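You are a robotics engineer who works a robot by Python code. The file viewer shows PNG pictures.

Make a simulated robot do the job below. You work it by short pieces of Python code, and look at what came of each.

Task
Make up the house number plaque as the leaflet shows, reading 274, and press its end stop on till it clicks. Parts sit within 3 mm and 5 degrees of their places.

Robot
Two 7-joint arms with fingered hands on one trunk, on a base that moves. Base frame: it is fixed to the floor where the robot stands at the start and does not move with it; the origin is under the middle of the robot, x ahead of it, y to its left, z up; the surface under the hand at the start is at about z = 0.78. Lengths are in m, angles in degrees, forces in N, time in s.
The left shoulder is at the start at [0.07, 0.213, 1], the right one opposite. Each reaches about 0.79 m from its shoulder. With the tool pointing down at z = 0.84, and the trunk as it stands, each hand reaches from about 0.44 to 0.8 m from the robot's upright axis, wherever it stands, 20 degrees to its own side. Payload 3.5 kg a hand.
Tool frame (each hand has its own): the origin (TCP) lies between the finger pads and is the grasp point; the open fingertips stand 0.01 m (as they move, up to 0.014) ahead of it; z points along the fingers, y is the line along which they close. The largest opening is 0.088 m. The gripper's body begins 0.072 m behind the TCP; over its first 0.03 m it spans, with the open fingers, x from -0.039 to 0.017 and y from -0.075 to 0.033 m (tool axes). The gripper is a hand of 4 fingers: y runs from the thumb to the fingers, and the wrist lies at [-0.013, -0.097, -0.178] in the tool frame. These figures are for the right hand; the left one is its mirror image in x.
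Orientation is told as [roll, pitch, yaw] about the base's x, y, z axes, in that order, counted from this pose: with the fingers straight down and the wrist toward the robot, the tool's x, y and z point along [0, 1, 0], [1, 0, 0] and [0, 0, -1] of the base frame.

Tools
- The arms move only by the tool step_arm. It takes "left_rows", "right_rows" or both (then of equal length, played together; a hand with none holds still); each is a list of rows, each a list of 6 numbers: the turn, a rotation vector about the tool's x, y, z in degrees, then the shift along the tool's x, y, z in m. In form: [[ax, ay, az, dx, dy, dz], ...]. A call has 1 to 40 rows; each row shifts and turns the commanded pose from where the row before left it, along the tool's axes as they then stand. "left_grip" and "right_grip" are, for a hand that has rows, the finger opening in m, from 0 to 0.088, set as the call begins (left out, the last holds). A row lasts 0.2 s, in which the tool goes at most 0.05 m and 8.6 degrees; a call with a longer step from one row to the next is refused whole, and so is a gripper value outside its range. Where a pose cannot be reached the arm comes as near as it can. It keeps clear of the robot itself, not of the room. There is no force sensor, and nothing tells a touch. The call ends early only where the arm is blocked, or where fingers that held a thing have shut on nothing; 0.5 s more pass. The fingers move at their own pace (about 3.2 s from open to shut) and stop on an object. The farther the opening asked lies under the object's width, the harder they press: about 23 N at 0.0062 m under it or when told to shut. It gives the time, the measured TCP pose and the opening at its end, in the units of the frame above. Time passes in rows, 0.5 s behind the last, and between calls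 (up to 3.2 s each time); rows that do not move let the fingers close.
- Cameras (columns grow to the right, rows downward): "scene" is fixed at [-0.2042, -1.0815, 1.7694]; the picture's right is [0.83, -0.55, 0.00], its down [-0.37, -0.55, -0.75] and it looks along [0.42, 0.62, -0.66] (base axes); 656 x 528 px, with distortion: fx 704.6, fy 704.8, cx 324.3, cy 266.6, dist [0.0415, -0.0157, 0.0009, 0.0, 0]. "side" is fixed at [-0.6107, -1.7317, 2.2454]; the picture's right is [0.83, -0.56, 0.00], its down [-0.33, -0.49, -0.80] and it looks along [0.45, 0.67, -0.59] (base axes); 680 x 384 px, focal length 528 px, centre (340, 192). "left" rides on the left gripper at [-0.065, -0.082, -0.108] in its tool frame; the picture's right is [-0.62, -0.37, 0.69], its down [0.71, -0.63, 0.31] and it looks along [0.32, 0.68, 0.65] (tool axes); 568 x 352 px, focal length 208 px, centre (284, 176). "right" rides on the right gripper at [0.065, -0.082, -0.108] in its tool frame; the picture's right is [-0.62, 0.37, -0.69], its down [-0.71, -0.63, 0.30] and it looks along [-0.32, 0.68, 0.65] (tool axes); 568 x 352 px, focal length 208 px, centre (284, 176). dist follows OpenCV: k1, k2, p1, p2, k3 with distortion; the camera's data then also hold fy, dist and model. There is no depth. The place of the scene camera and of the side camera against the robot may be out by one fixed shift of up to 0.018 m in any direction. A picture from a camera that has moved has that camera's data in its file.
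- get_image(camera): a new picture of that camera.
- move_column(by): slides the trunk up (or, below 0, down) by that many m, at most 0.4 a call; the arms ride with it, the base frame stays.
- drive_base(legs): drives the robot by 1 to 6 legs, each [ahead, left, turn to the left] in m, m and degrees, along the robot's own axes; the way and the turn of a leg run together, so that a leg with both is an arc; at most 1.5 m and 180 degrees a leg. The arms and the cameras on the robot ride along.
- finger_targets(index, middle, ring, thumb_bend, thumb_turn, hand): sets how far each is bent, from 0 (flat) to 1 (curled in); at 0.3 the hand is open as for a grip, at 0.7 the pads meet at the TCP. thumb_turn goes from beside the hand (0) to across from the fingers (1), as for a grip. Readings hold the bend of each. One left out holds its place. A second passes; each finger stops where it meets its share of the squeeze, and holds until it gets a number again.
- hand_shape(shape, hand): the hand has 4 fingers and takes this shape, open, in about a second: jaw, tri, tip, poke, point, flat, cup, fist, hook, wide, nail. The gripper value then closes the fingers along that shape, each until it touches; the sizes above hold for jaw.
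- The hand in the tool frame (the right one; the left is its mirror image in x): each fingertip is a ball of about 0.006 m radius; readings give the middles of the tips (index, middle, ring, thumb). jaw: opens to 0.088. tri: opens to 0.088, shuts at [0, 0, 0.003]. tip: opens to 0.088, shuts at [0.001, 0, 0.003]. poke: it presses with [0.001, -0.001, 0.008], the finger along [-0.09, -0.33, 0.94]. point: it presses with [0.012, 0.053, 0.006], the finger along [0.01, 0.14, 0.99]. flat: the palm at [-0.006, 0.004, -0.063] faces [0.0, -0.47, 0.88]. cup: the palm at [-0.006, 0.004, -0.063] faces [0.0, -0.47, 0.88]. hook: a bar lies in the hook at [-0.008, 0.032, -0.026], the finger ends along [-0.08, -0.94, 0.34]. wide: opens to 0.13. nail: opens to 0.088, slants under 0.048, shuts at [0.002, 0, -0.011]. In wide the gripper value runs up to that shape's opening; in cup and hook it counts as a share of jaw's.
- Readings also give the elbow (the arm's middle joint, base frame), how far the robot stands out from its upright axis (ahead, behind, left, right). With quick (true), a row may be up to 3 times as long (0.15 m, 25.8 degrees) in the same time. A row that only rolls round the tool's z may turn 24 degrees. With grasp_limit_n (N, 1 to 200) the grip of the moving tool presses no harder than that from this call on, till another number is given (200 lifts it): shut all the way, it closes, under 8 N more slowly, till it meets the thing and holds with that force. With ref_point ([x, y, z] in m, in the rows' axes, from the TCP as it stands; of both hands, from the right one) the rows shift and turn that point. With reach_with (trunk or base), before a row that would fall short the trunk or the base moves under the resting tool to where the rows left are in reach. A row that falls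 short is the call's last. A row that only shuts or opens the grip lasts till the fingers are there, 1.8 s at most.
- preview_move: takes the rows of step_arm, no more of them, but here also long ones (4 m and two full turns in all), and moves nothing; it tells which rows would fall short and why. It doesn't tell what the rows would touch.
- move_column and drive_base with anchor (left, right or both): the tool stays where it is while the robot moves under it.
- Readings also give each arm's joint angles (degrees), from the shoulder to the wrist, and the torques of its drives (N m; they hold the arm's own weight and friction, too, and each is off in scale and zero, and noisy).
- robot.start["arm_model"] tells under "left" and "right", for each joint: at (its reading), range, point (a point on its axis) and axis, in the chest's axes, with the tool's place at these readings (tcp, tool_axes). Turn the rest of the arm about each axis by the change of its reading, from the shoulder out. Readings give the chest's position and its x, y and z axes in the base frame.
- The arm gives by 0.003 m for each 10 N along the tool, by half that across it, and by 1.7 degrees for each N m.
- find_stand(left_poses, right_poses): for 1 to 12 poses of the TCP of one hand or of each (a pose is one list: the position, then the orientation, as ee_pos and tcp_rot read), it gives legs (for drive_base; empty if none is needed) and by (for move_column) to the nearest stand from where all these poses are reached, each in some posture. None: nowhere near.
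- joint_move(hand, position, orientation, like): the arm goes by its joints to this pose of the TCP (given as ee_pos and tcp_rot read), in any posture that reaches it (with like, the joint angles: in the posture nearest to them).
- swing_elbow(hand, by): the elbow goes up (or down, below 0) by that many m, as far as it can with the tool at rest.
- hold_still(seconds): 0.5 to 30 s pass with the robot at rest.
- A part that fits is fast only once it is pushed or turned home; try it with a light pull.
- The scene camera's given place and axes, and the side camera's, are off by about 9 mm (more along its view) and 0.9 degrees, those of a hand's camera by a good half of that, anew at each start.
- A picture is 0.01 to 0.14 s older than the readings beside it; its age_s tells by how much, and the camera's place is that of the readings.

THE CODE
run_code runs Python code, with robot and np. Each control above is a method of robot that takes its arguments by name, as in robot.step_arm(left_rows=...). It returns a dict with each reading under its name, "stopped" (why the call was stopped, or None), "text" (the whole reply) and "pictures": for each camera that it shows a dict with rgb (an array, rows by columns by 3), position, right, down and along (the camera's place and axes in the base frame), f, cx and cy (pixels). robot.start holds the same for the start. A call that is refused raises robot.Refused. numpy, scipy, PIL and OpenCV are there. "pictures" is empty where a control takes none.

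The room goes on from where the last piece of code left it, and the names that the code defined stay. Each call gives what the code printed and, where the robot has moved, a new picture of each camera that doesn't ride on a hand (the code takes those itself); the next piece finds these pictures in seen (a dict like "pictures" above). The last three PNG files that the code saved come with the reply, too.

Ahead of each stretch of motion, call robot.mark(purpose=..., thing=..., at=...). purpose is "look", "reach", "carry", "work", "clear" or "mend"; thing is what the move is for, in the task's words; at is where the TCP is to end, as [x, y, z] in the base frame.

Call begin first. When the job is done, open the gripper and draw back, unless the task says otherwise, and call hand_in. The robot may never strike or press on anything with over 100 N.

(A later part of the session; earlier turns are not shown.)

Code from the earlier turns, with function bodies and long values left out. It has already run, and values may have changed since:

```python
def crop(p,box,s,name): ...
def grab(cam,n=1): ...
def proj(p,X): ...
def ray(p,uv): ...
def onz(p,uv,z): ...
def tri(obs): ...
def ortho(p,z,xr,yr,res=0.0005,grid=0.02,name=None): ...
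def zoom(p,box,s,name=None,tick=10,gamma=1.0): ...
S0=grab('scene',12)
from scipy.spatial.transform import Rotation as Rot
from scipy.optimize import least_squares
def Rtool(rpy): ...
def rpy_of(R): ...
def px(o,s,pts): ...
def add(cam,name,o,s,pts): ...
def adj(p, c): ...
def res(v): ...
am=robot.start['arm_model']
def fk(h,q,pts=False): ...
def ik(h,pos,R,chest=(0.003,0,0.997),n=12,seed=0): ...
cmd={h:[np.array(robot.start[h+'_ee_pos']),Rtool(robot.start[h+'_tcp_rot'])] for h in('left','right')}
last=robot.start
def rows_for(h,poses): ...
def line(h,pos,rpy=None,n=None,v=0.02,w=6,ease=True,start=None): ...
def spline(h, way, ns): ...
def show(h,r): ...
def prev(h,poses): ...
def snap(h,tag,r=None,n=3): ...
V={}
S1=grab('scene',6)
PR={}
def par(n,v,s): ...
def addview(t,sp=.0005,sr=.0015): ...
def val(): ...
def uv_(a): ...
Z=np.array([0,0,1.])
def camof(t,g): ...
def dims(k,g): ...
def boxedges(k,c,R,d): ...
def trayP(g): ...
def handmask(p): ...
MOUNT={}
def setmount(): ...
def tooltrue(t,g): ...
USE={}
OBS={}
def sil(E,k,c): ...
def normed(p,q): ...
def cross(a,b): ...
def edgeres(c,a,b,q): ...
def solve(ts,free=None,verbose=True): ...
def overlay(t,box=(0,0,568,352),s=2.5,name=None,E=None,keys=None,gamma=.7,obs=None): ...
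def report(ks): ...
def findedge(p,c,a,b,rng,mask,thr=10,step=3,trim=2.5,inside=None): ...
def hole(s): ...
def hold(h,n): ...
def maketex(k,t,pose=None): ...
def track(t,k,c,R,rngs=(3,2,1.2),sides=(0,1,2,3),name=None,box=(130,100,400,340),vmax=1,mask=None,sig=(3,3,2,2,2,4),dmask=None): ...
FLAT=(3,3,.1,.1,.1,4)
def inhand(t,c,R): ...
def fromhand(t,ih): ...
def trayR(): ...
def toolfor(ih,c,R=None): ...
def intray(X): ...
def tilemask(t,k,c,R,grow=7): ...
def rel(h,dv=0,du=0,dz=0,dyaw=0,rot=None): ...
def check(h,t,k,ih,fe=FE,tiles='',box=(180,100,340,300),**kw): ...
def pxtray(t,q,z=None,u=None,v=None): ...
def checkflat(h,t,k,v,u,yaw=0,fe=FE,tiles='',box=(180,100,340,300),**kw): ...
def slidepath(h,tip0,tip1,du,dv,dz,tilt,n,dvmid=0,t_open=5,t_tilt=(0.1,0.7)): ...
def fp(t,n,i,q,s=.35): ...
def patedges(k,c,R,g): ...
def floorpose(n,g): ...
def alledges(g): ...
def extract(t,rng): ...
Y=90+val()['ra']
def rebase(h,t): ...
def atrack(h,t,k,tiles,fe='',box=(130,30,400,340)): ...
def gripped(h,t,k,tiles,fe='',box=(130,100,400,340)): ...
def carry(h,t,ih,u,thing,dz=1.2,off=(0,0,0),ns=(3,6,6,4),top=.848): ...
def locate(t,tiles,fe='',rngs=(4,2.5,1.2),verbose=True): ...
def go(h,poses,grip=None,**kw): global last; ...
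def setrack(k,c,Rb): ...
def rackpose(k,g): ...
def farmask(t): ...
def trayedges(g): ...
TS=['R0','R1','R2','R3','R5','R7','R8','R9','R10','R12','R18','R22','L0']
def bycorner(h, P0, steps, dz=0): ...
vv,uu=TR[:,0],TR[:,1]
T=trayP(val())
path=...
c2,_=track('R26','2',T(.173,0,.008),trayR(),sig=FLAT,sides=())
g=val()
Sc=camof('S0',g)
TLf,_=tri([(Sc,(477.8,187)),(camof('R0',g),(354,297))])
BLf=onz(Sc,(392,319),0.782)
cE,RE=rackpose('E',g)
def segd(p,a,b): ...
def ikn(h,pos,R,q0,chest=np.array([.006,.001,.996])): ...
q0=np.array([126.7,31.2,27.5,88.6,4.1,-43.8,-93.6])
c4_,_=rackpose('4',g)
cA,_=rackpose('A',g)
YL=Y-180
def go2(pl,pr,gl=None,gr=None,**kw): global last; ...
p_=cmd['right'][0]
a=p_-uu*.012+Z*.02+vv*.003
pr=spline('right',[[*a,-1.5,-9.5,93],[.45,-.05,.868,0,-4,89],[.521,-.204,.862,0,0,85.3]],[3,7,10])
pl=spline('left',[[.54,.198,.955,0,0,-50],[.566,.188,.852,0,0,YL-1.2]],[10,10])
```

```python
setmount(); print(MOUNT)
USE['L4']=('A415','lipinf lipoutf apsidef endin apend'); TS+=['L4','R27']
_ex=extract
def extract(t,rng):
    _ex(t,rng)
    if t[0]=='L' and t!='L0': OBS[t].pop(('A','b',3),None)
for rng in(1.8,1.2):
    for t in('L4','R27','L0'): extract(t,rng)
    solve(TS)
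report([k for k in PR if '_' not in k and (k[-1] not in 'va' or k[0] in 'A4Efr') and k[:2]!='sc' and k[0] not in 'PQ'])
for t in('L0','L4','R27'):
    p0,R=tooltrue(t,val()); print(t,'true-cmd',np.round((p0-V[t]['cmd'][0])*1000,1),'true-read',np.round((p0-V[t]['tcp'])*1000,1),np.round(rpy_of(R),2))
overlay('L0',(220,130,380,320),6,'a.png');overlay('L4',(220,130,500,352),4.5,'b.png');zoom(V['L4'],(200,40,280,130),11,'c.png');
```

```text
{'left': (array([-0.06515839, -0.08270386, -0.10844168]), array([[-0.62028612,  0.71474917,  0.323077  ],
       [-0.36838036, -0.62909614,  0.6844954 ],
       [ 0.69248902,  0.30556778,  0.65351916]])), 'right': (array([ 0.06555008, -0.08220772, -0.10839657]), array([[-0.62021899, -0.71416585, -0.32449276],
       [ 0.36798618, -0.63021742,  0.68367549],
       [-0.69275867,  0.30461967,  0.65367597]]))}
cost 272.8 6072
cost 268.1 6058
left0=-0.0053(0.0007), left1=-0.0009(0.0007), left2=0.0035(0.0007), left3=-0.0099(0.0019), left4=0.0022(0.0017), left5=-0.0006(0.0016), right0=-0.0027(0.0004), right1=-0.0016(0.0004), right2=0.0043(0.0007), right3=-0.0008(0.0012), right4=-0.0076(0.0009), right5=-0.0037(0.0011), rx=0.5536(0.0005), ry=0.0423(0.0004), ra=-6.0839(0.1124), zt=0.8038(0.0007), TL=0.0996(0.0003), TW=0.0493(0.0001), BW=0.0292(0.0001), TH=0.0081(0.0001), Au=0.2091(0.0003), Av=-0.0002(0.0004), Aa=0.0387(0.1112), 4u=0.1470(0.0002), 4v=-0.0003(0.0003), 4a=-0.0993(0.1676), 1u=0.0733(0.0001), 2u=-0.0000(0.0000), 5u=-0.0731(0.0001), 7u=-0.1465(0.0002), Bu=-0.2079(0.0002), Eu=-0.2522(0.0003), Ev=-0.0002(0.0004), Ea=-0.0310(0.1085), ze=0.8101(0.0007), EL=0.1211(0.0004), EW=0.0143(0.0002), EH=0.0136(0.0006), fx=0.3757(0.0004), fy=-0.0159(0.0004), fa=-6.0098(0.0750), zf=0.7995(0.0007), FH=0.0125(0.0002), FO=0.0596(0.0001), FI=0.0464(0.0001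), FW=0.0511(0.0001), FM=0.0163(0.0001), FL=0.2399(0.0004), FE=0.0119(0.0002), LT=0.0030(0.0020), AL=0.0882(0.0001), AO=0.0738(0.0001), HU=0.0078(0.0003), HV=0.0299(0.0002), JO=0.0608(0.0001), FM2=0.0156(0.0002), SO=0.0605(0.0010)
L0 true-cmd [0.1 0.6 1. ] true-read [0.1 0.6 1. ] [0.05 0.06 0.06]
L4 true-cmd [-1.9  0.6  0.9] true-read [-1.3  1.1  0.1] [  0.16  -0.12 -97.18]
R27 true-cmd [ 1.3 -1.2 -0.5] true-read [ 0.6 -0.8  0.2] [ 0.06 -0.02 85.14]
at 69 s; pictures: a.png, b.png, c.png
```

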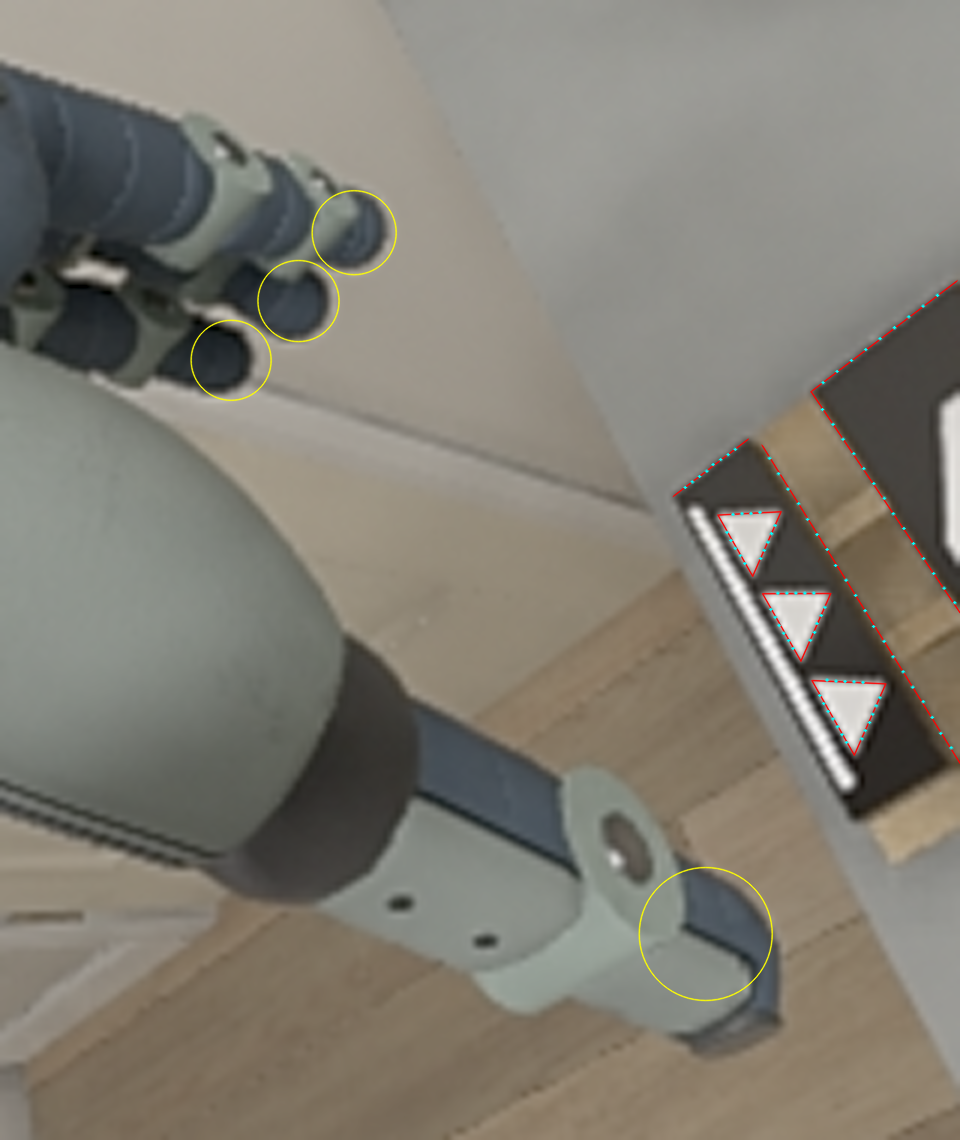

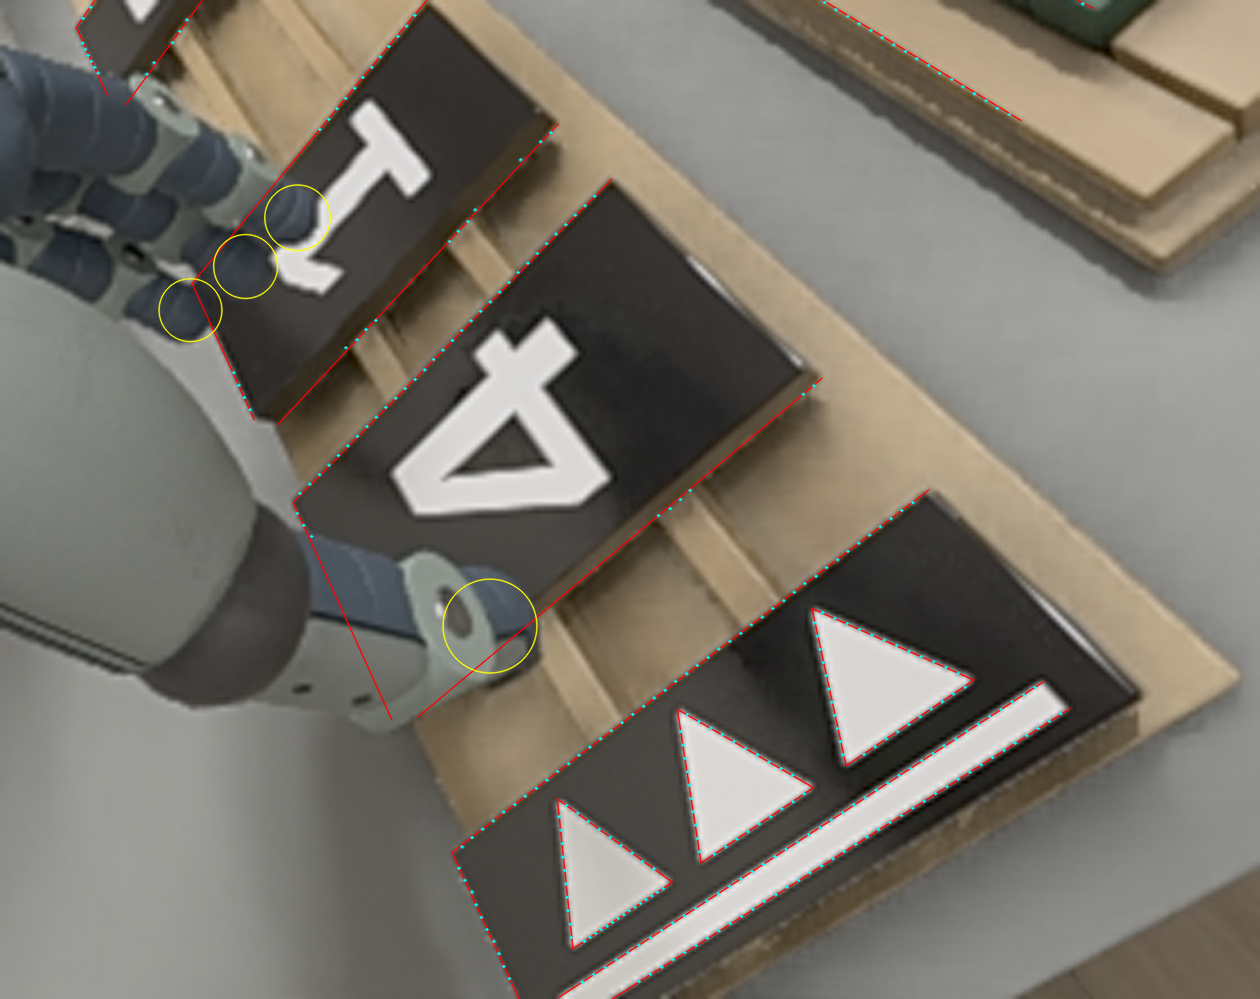

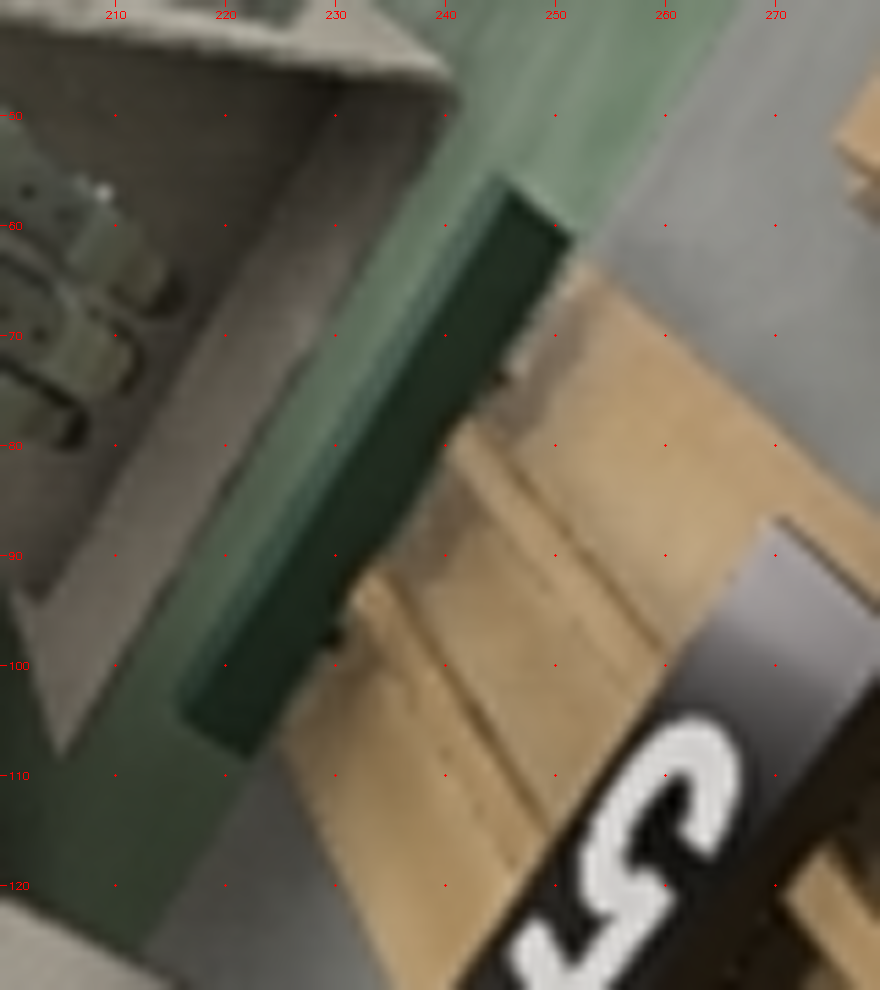

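```python
g=val(); TR=trayR(); vv,uu=TR[:,0],TR[:,1]; T=trayP(g); Y=90+g['ra']; YL=Y-180
for t,tl in(('R11','157'),('R16','15'),('R20','15'),('R4','57E')):
    p0,R=locate(t,tl,'lipinf lipendf apsidef front'); print('   above top',round((p0[2]-g['zt'])*1000,1))
maketex('4','L4'); maketex('A','L4')
rebase('left','L4'); c,Rb=rackpose('4',g); tgt=c-vv*.002-uu*.0015; tgt[2]=g['zt']+.0004
go('left',spline('left',[[tgt[0],tgt[1],.823,0,0,YL-1.2],[*tgt,0,0,YL-1.2]],[3,4]))
atrack('left','L5','4','A415','lipinf lipoutf apsidef endin',box=(170,30,500,350))
```

```text
R11 tool [0.5528 0.0436 0.8046] [ 0.27  0.14 83.98] minus cmd [ 1.4 -1.3 -0. ] {'lipinf': 90, 'apsidef': 105}
   above top 0.8
R16 tool [ 0.5371 -0.1012  0.8051] [ 0.31 -0.09 85.18] minus cmd [ 2.4  0.2 -1.5] {'lipinf': 26, 'lipendf': 10, 'apsidef': 65, 'front': 23}
   above top 1.3
R20 tool [ 0.5352 -0.1091  0.8031] [ 0.03  0.09 86.15] minus cmd [-0.1 -0.   0.2] {'lipinf': 24, 'lipendf': 10, 'apsidef': 60, 'front': 22}
   above top -0.8
R4 tool [ 0.5297 -0.1636  0.8025] [ 0.14 -0.09 83.83] minus cmd [ 0.5 -0.   0.5] {'lipinf': 16, 'lipendf': 8, 'apsidef': 40, 'front': 15}
   above top -1.3
t 71.2 stopped None | pos [0.5691, 0.1869, 0.8049] rot [0.0, -0.3, -97.1] open 0.0638
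  cmd [0.5667 0.1872 0.8042] [  0.     0.   -97.28] err mm [ 2.4 -0.3  0.7]
  tips [[-0.0048, 0.0368, 0.0039], [0.0092, 0.0375, 0.0028], [0.0229, 0.0381, 0.0], [0.0, -0.04, 0.0022]] bend [0.41, 0.41, 0.42, 0.41, 0.99]
  q [118.1, 23.8, 21.1, 65.9, -14.0, -63.8, -93.1] tau [16.58, -1.98, 3.15, -4.11, -0.6, -0.1, 0.1] chest [0.0053, 0.0005, 0.9988]
L5 tool [0.5681 0.1874 0.8042] [  0.01  -0.09 -97.15] minus cmd [1.4 0.2 0. ] {'lipinf': 53, 'lipoutf': 62, 'apsidef': 66, 'endin': 14}
tool in tile frame [-0.7 -1.1  0.4] tips [[-6.1, -37.9, -3.4], [7.9, -38.8, -2.3], [21.6, -39.6, 0.5], [0.0, 38.9, -1.9]]
at 71 s; pictures: scene, side, a.png
```

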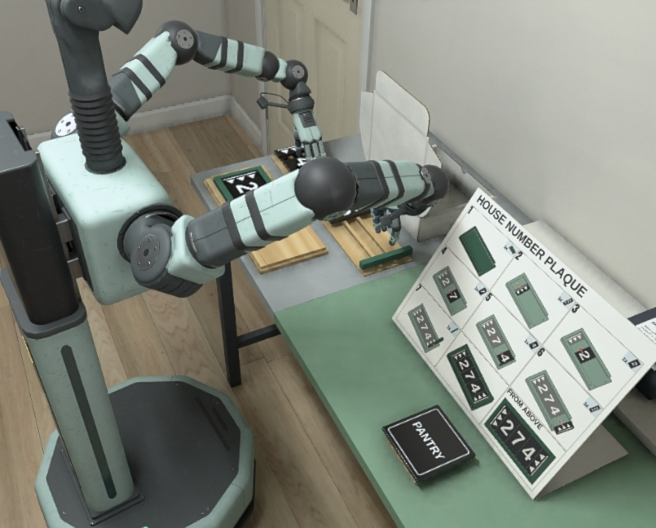

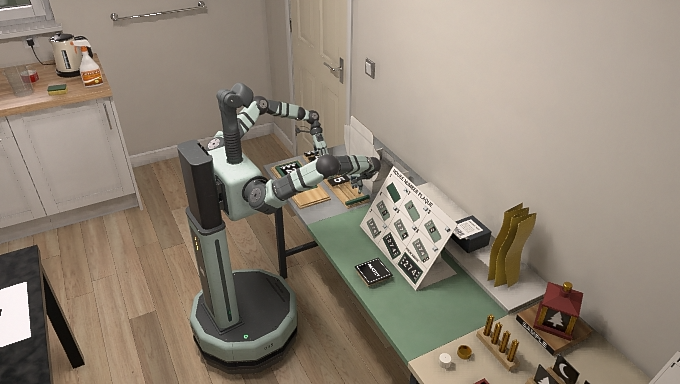

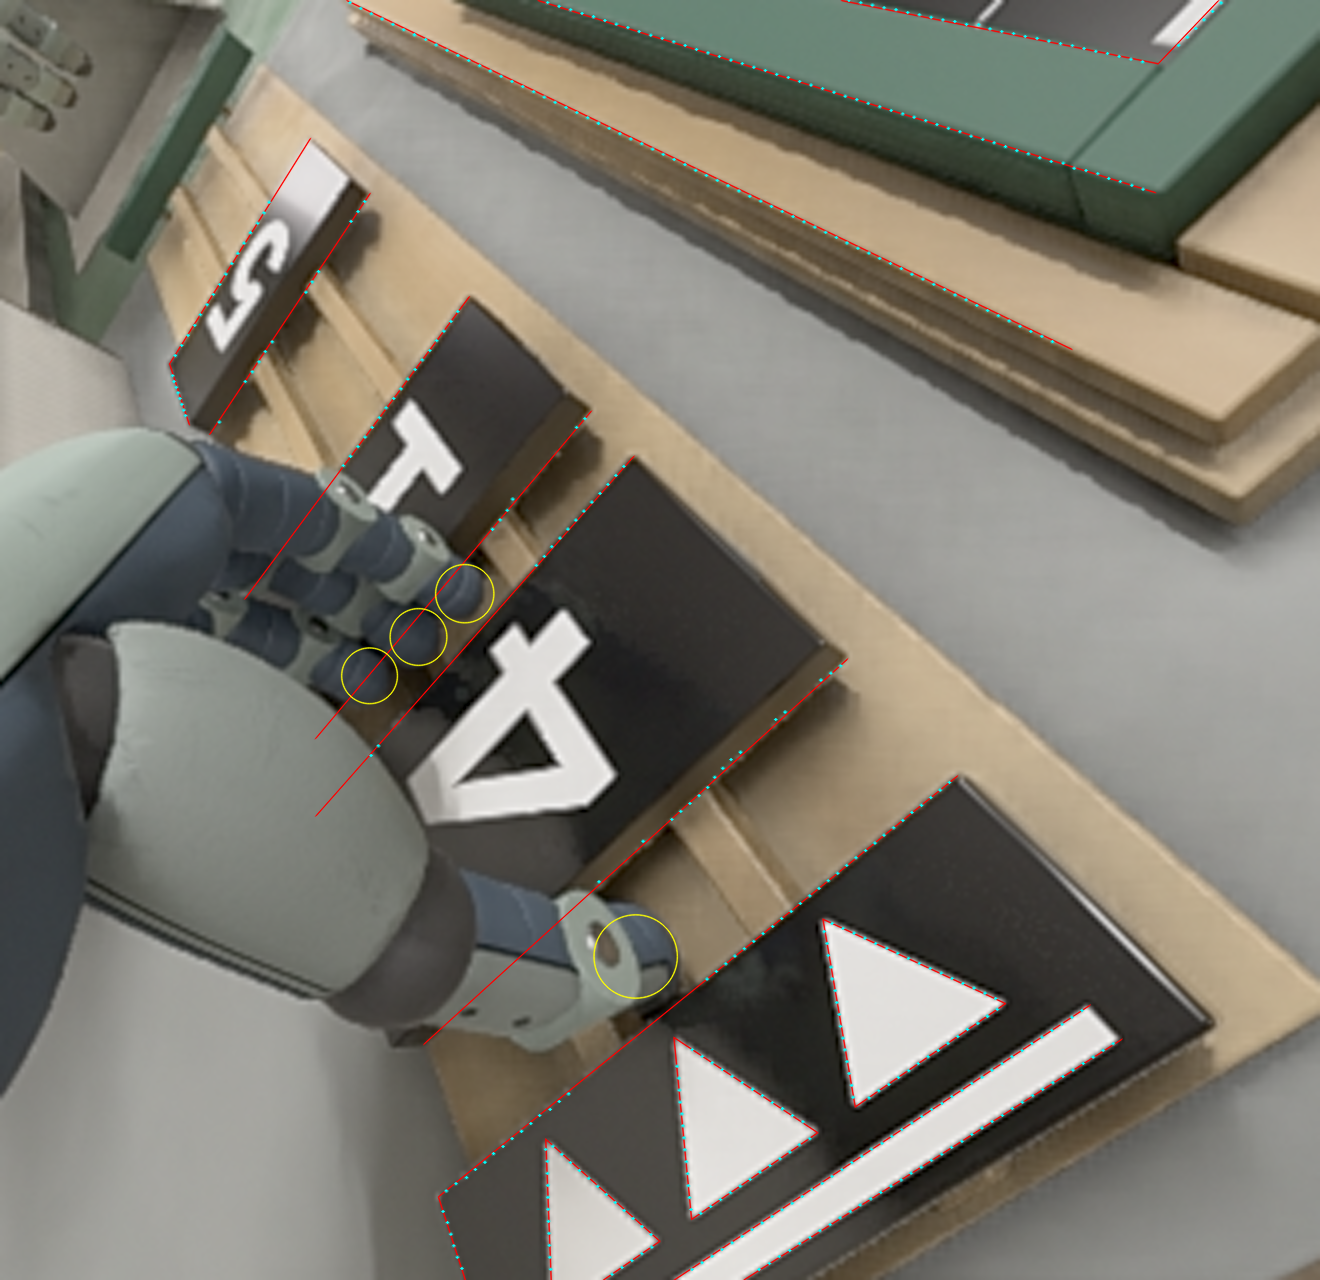

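```python
track('L5','4',*rackpose('4',val()),sides=(1,3))
go('left',[rel('left',-.5,-.3,-1.0)]*5,grip=0.0,grasp_limit_n=10)
ih=gripped('left','L6','4','A15','lipinf lipoutf apsidef endin',box=(170,100,440,340))
assert 0.042<last['left_opening']<0.051
def carry(h,t,ih,u,thing,dz=1.2,off=(0,0,0),ns=(3,6,6,4),top=.848):
    rebase(h,t); pt,Rt=toolfor(ih,trayP(val())(u*.001,0,.008+dz*.001)); pt=pt+np.array(off)*.001; e=rpy_of(Rt); p_=cmd[h][0]; e0=rpy_of(cmd[h][1]); mid=(p_+pt)/2
    robot.mark(purpose='carry',thing=thing,at=pt.tolist()); pre=pt-uu*.003+vv*.005+Z*.02
    path=spline(h,[[p_[0],p_[1],p_[2]+.017,*e0],[mid[0],mid[1],top,*((e0+e)/2)],[*pre,*e],[*pt,*e]],ns); prev(h,path); return go(h,path)
carry('left','L6',ih,-17,'tile 4',dz=3.2,ns=(3,7,7,4))
FL_='front lipinn outfootn lipendn apend apsiden lipinf lipoutf'
c_,R_=check('left','L7','4',ih,fe=FL_,box=(170,30,568,352),sides=(1,3),rngs=(4,3,2,1.2))
snap('right','R28'); zoom(V['R28'],(140,0,300,120),8,'b.png',gamma=.7); zoom(V['L7'],(310,130,410,230),12,'c.png',tick=5,gamma=.7);
```

```text
L5 4 centre [0.5689 0.1883 0.8037] euler [-0.32  0.01 -6.09] d [-0.01 -0.16 -0.1  -0.32  0.01  0.09  0.09] sd [0.2  0.32 0.46 0.54 0.33 0.22] med 0.2 145
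t 72.8 stopped None | pos [0.5672, 0.1864, 0.8043] rot [0.1, -0.3, -97.1] open 0.0445
  cmd [0.5662 0.187  0.8032] [  0.     0.   -97.28] err mm [ 1.  -0.6  1.1]
  tips [[-0.005, 0.0279, 0.0036], [0.0085, 0.0283, 0.0033], [0.023, 0.0262, 0.0003], [-0.0005, -0.0295, 0.0031]] bend [0.5, 0.5, 0.51, 0.49, 0.99]
  q [118.3, 23.8, 21.0, 66.3, -14.0, -63.4, -93.2] tau [16.04, -2.15, 2.99, -3.28, -0.73, 0.1, 0.07] chest [0.0052, 0.0005, 0.9988]
L6 tool [0.566  0.1851 0.802 ] [  0.47  -0.18 -97.26] minus cmd [-0.1 -1.9 -1.3] {'lipinf': 42, 'lipoutf': 62, 'apsidef': 67, 'endin': 18}
L6 4 centre [0.5677 0.1866 0.8026] euler [-0.44 -0.75 -4.38] d [-1.12 -1.86 -1.28 -0.43 -0.76  1.81  0.07] sd [0.25 0.4  0.56 0.63 0.55 0.32] med 0.23 108
L6 4 centre [0.5671 0.1875 0.8038] euler [ 0.04 -0.03 -4.72] d [-1.72 -0.97 -0.06  0.04 -0.03  1.46  0.11] sd [0.08 0.1  0.1  0.1  0.1  0.18] med 0.37 110
tool in tile frame [-0.9 -2.5 -1.8] tips [[-7.1, -30.2, -5.3], [6.4, -31.2, -4.9], [20.9, -29.7, -1.8], [-0.1, 27.0, -5.0]]
max step 0.1 0.028 21
every row is in reach
left fingertips at the last pose, as now bent (base frame): [[0.364, -0.061, 0.807], [0.378, -0.063, 0.807], [0.392, -0.064, 0.81], [0.377, -0.004, 0.807]]
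t 77.5 stopped None | pos [0.3724, -0.0334, 0.8095] rot [-0.1, 0.0, -98.6] open 0.0436
  cmd [ 0.3727 -0.0352  0.8089] [  0.44  -0.22 -98.54] err mm [-0.3  1.8  0.6]
  tips [[-0.0051, 0.0273, 0.003], [0.0082, 0.0275, 0.0039], [0.023, 0.0256, -0.0011], [0.0003, -0.0305, 0.002]] bend [0.5, 0.5, 0.52, 0.5, 1.0]
  q [136.1, 9.4, 35.7, 116.2, -6.6, -20.5, -75.8] tau [12.51, 1.91, 3.32, -3.02, -0.96, 0.1, 0.08] chest [0.0031, -0.0015, 1.0007]
L7 tool [ 0.3729 -0.0344  0.8098] [ -0.07   0.03 -98.58] minus cmd [0.2 0.8 1. ] {'front': 4, 'lipinn': 64, 'outfootn': 65, 'lipendn': 1, 'apend': 25, 'apsiden': 88, 'lipinf': 9, 'lipoutf': 11}
tips [[-7.1, -45.7, 7.4], [6.2, -46.5, 6.4], [21.0, -45.3, 11.4], [0.9, 11.8, 8.4]]
L7 4 centre [ 0.3748 -0.0324  0.8102] euler [ 0.53  1.44 -6.74] d [ 0.67 -0.42 -1.44  0.27  0.93 -0.71  0.15] sd [0.23 0.37 0.52 0.6  0.39 0.26] med 0.28 115
centre [  0.8 -16.5  10.7] rot in tray [ 0.53  1.44 -0.73] corners [[51.0, 7.5, 9.7], [50.3, -41.8, 9.2], [-49.3, -40.5, 11.7], [-48.6, 8.7, 12.2]]
at 78 s; pictures: scene, side, a.png, b.png, c.png
```

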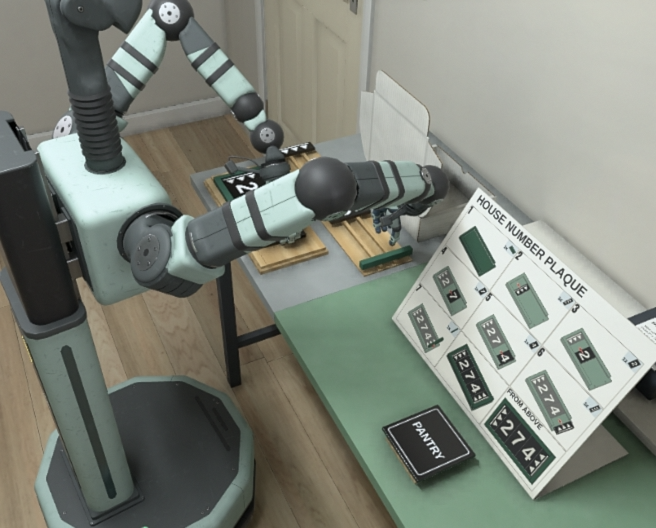

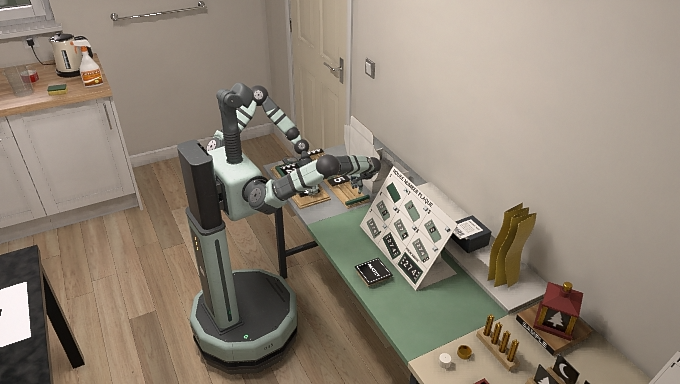

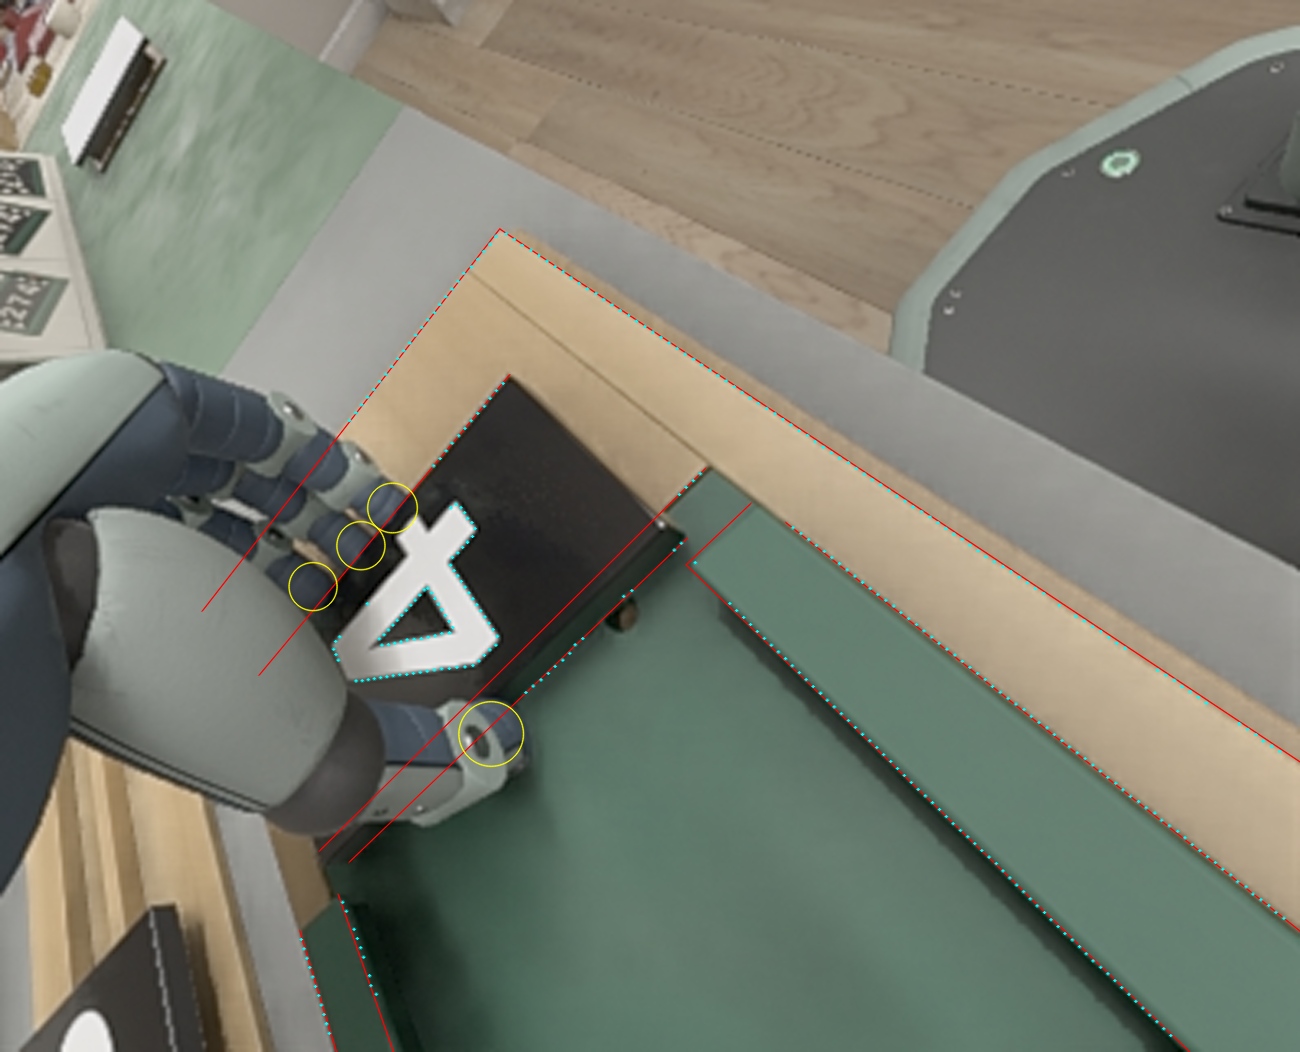

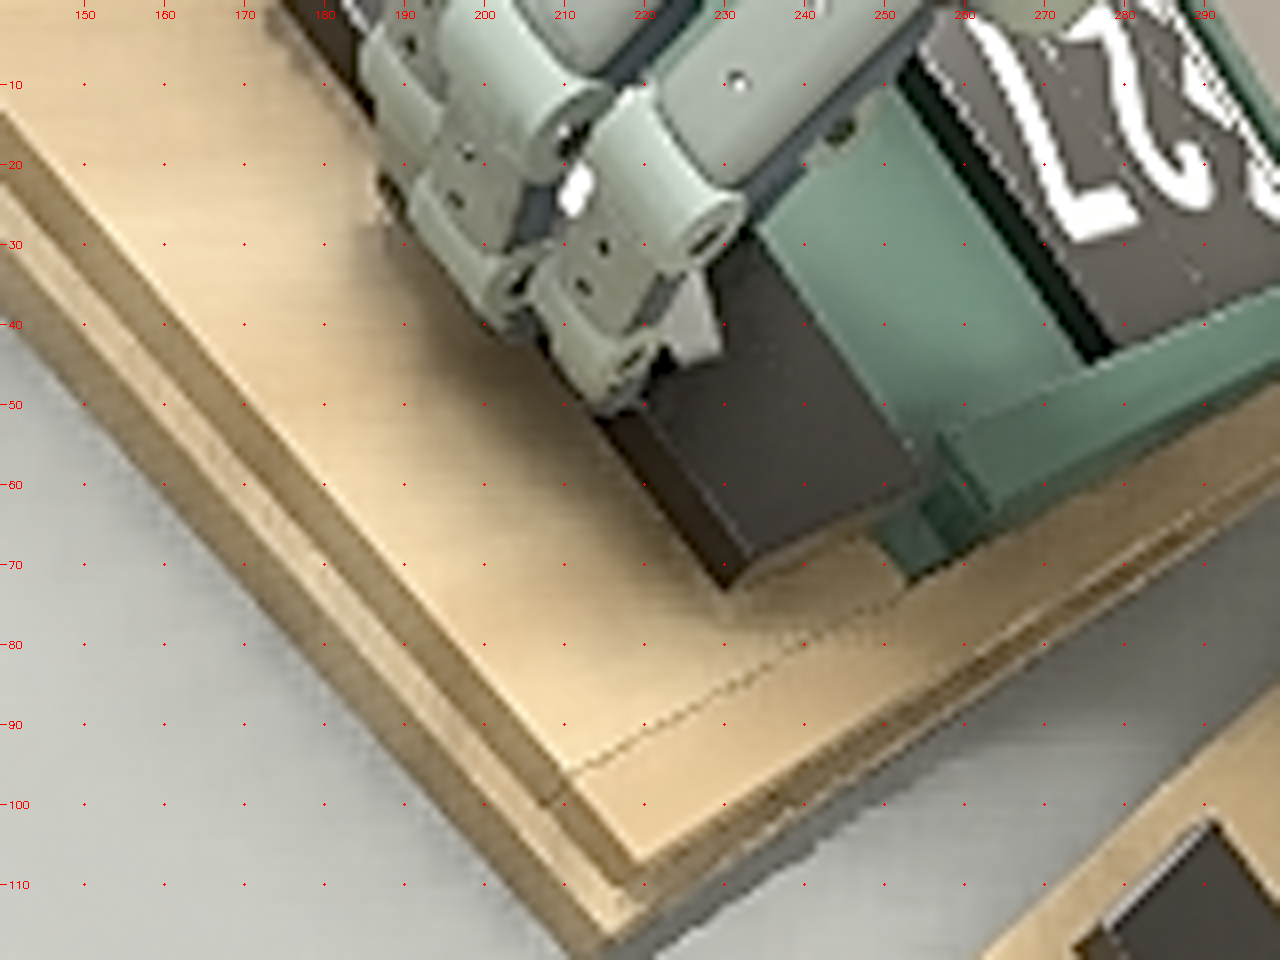

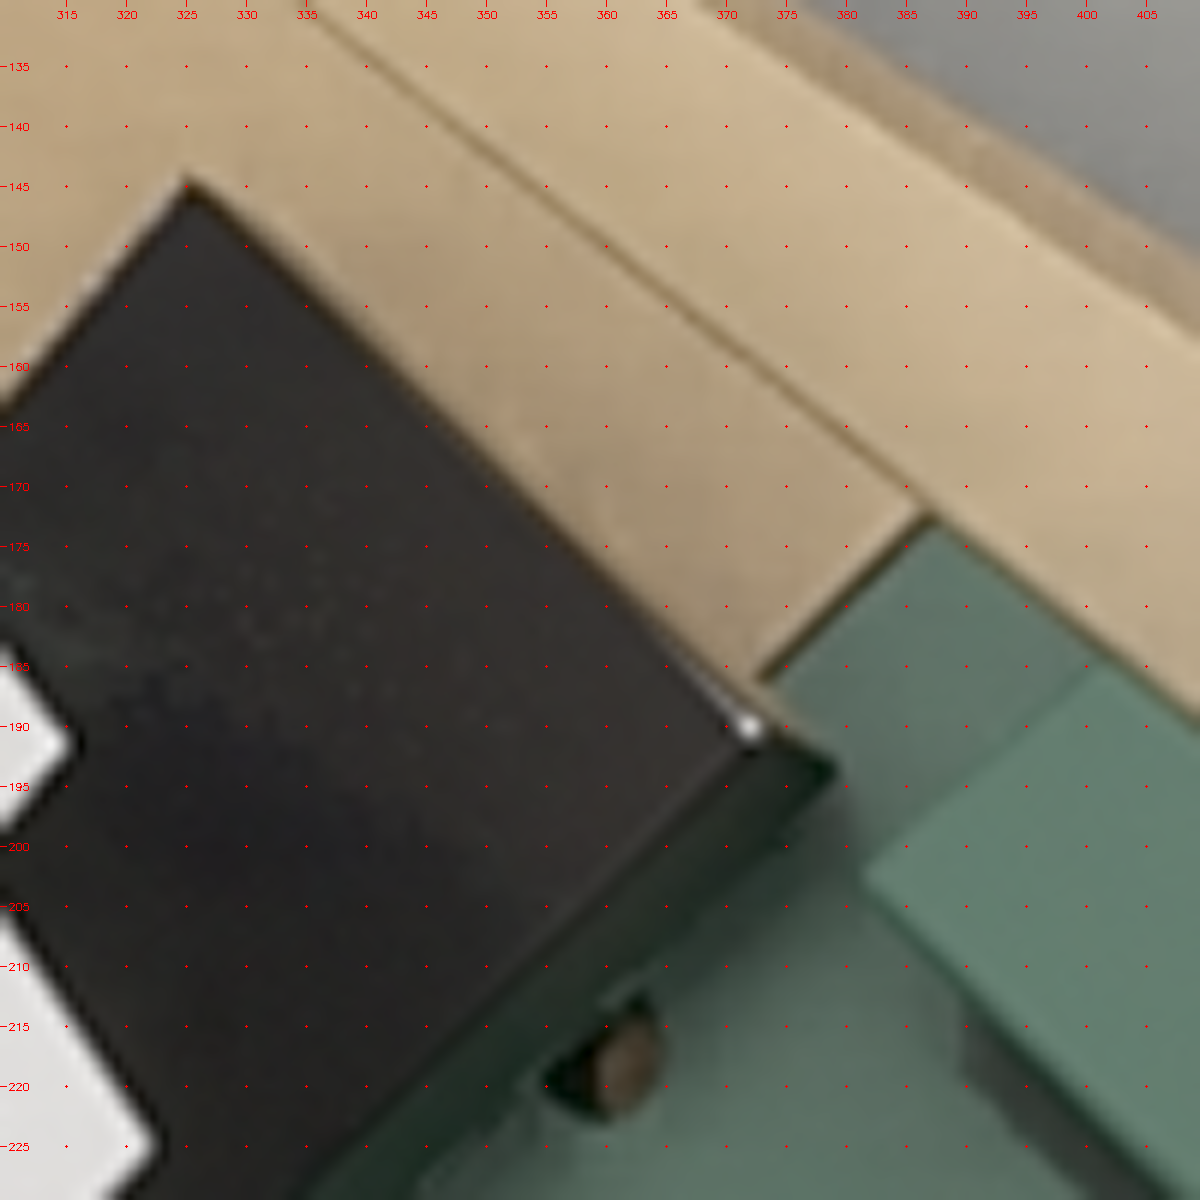

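```python
ps=[rel('left',-.5,1,-.3,.4),rel('left',-.8,2,-.5,.7)]
go('left',ps,grip=0.054)
go('left',hold('left',3),grip=0.0,grasp_limit_n=8)
c_,R_=checkflat('left','L8','4',0,-14.5,fe=FL_,box=(170,30,568,352),sides=(1,3),rngs=(4,3,2,1.2))
c2,_=track('L8','4',c_,R_,sides=(1,3)); print('free',intray(c2))
snap('right','R29'); locate('R29','15E','lipinf lipendf apsidef apend')
E=alledges(val()); E.update(boxedges('4',c_,R_,dims('4',val())))
overlay('R29',(205,35,275,95),16,'b.png',E=E,keys=[('4','t',0),('4','t',1),('4','t',3),('4','b',1),('F','wallfootf'),('F','lipendf')],obs={})
overlay('L8',(310,130,410,230),12,'c.png',E=E,keys=[('4','t',2),('4','t',1),('4','t',3),('4','b',3),('F','wallfootn'),('F','lipendn'),('F','lipinn'),('F','front')],obs={});
```

```text
t 78.4 stopped None | pos [0.3729, -0.0318, 0.8105] rot [0.2, -0.2, -98.2] open 0.0511
  cmd [ 0.3721 -0.0332  0.8084] [  0.44  -0.22 -97.84] err mm [0.8 1.4 2.1]
  tips [[-0.0051, 0.031, 0.0036], [0.0088, 0.0305, 0.0037], [0.0213, 0.0291, -0.0003], [-0.0009, -0.0341, 0.0034]] bend [0.47, 0.48, 0.5, 0.46, 1.0]
  q [136.3, 9.7, 35.5, 116.9, -6.6, -19.6, -76.0] tau [12.58, 2.45, 3.42, -3.02, -0.84, 0.0, 0.16] chest [0.003, -0.0014, 1.0008]
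t 80.0 stopped None | pos [0.3736, -0.0314, 0.812] rot [0.4, -0.3, -98.1] open 0.0433
  cmd [ 0.3721 -0.0332  0.8084] [  0.44  -0.22 -97.84] err mm [1.5 1.8 3.6]
  tips [[-0.0045, 0.0271, 0.0037], [0.009, 0.0258, 0.0031], [0.0233, 0.0242, -0.0005], [-0.0004, -0.0307, 0.0033]] bend [0.51, 0.51, 0.54, 0.49, 1.0]
  q [136.4, 9.8, 35.5, 116.9, -6.5, -19.7, -75.9] tau [11.74, 1.69, 3.11, -2.82, -0.72, 0.02, 0.07] chest [0.0029, -0.0014, 1.0008]
L8 tool [ 0.373  -0.0324  0.8108] [  0.28  -0.05 -98.05] minus cmd [0.9 0.8 2.4] {'front': 4, 'lipinn': 64, 'outfootn': 67, 'apend': 26, 'apsiden': 97, 'lipinf': 13, 'lipoutf': 13}
tips [[-6.4, -43.6, 7.6], [7.2, -42.7, 8.3], [21.5, -41.6, 11.9], [-0.2, 14.1, 8.0]]
L8 4 centre [ 0.3749 -0.0299  0.8076] euler [-0.06  0.02 -6.11] d [ 0.78  0.39  0.09 -0.06  0.02 -0.1   0.06] sd [0.08 0.09 0.1  0.1  0.1  0.15] med 0.34 132
centre [  0.7 -14.    8.1] rot in tray [-0.06  0.02 -0.1 ] corners [[50.6, 10.5, 8.0], [50.5, -38.7, 8.1], [-49.1, -38.6, 8.1], [-49.1, 10.7, 8.1]]
L8 4 centre [ 0.3745 -0.0293  0.8084] euler [-0.16  0.12 -6.05] d [-0.38  0.62  0.88 -0.1   0.1   0.06  0.13] sd [0.22 0.34 0.51 0.61 0.41 0.25] med 0.18 132
free [  0.3 -13.5   9. ]
R29 tool [ 0.5224 -0.2058  0.8614] [ 0.15 -0.03 85.15] minus cmd [ 1.4 -1.8 -0.6] {'lipinf': 17, 'lipendf': 5, 'apsidef': 15, 'apend': 45}
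at 80 s; pictures: scene, side, a.png, b.png, c.png
```

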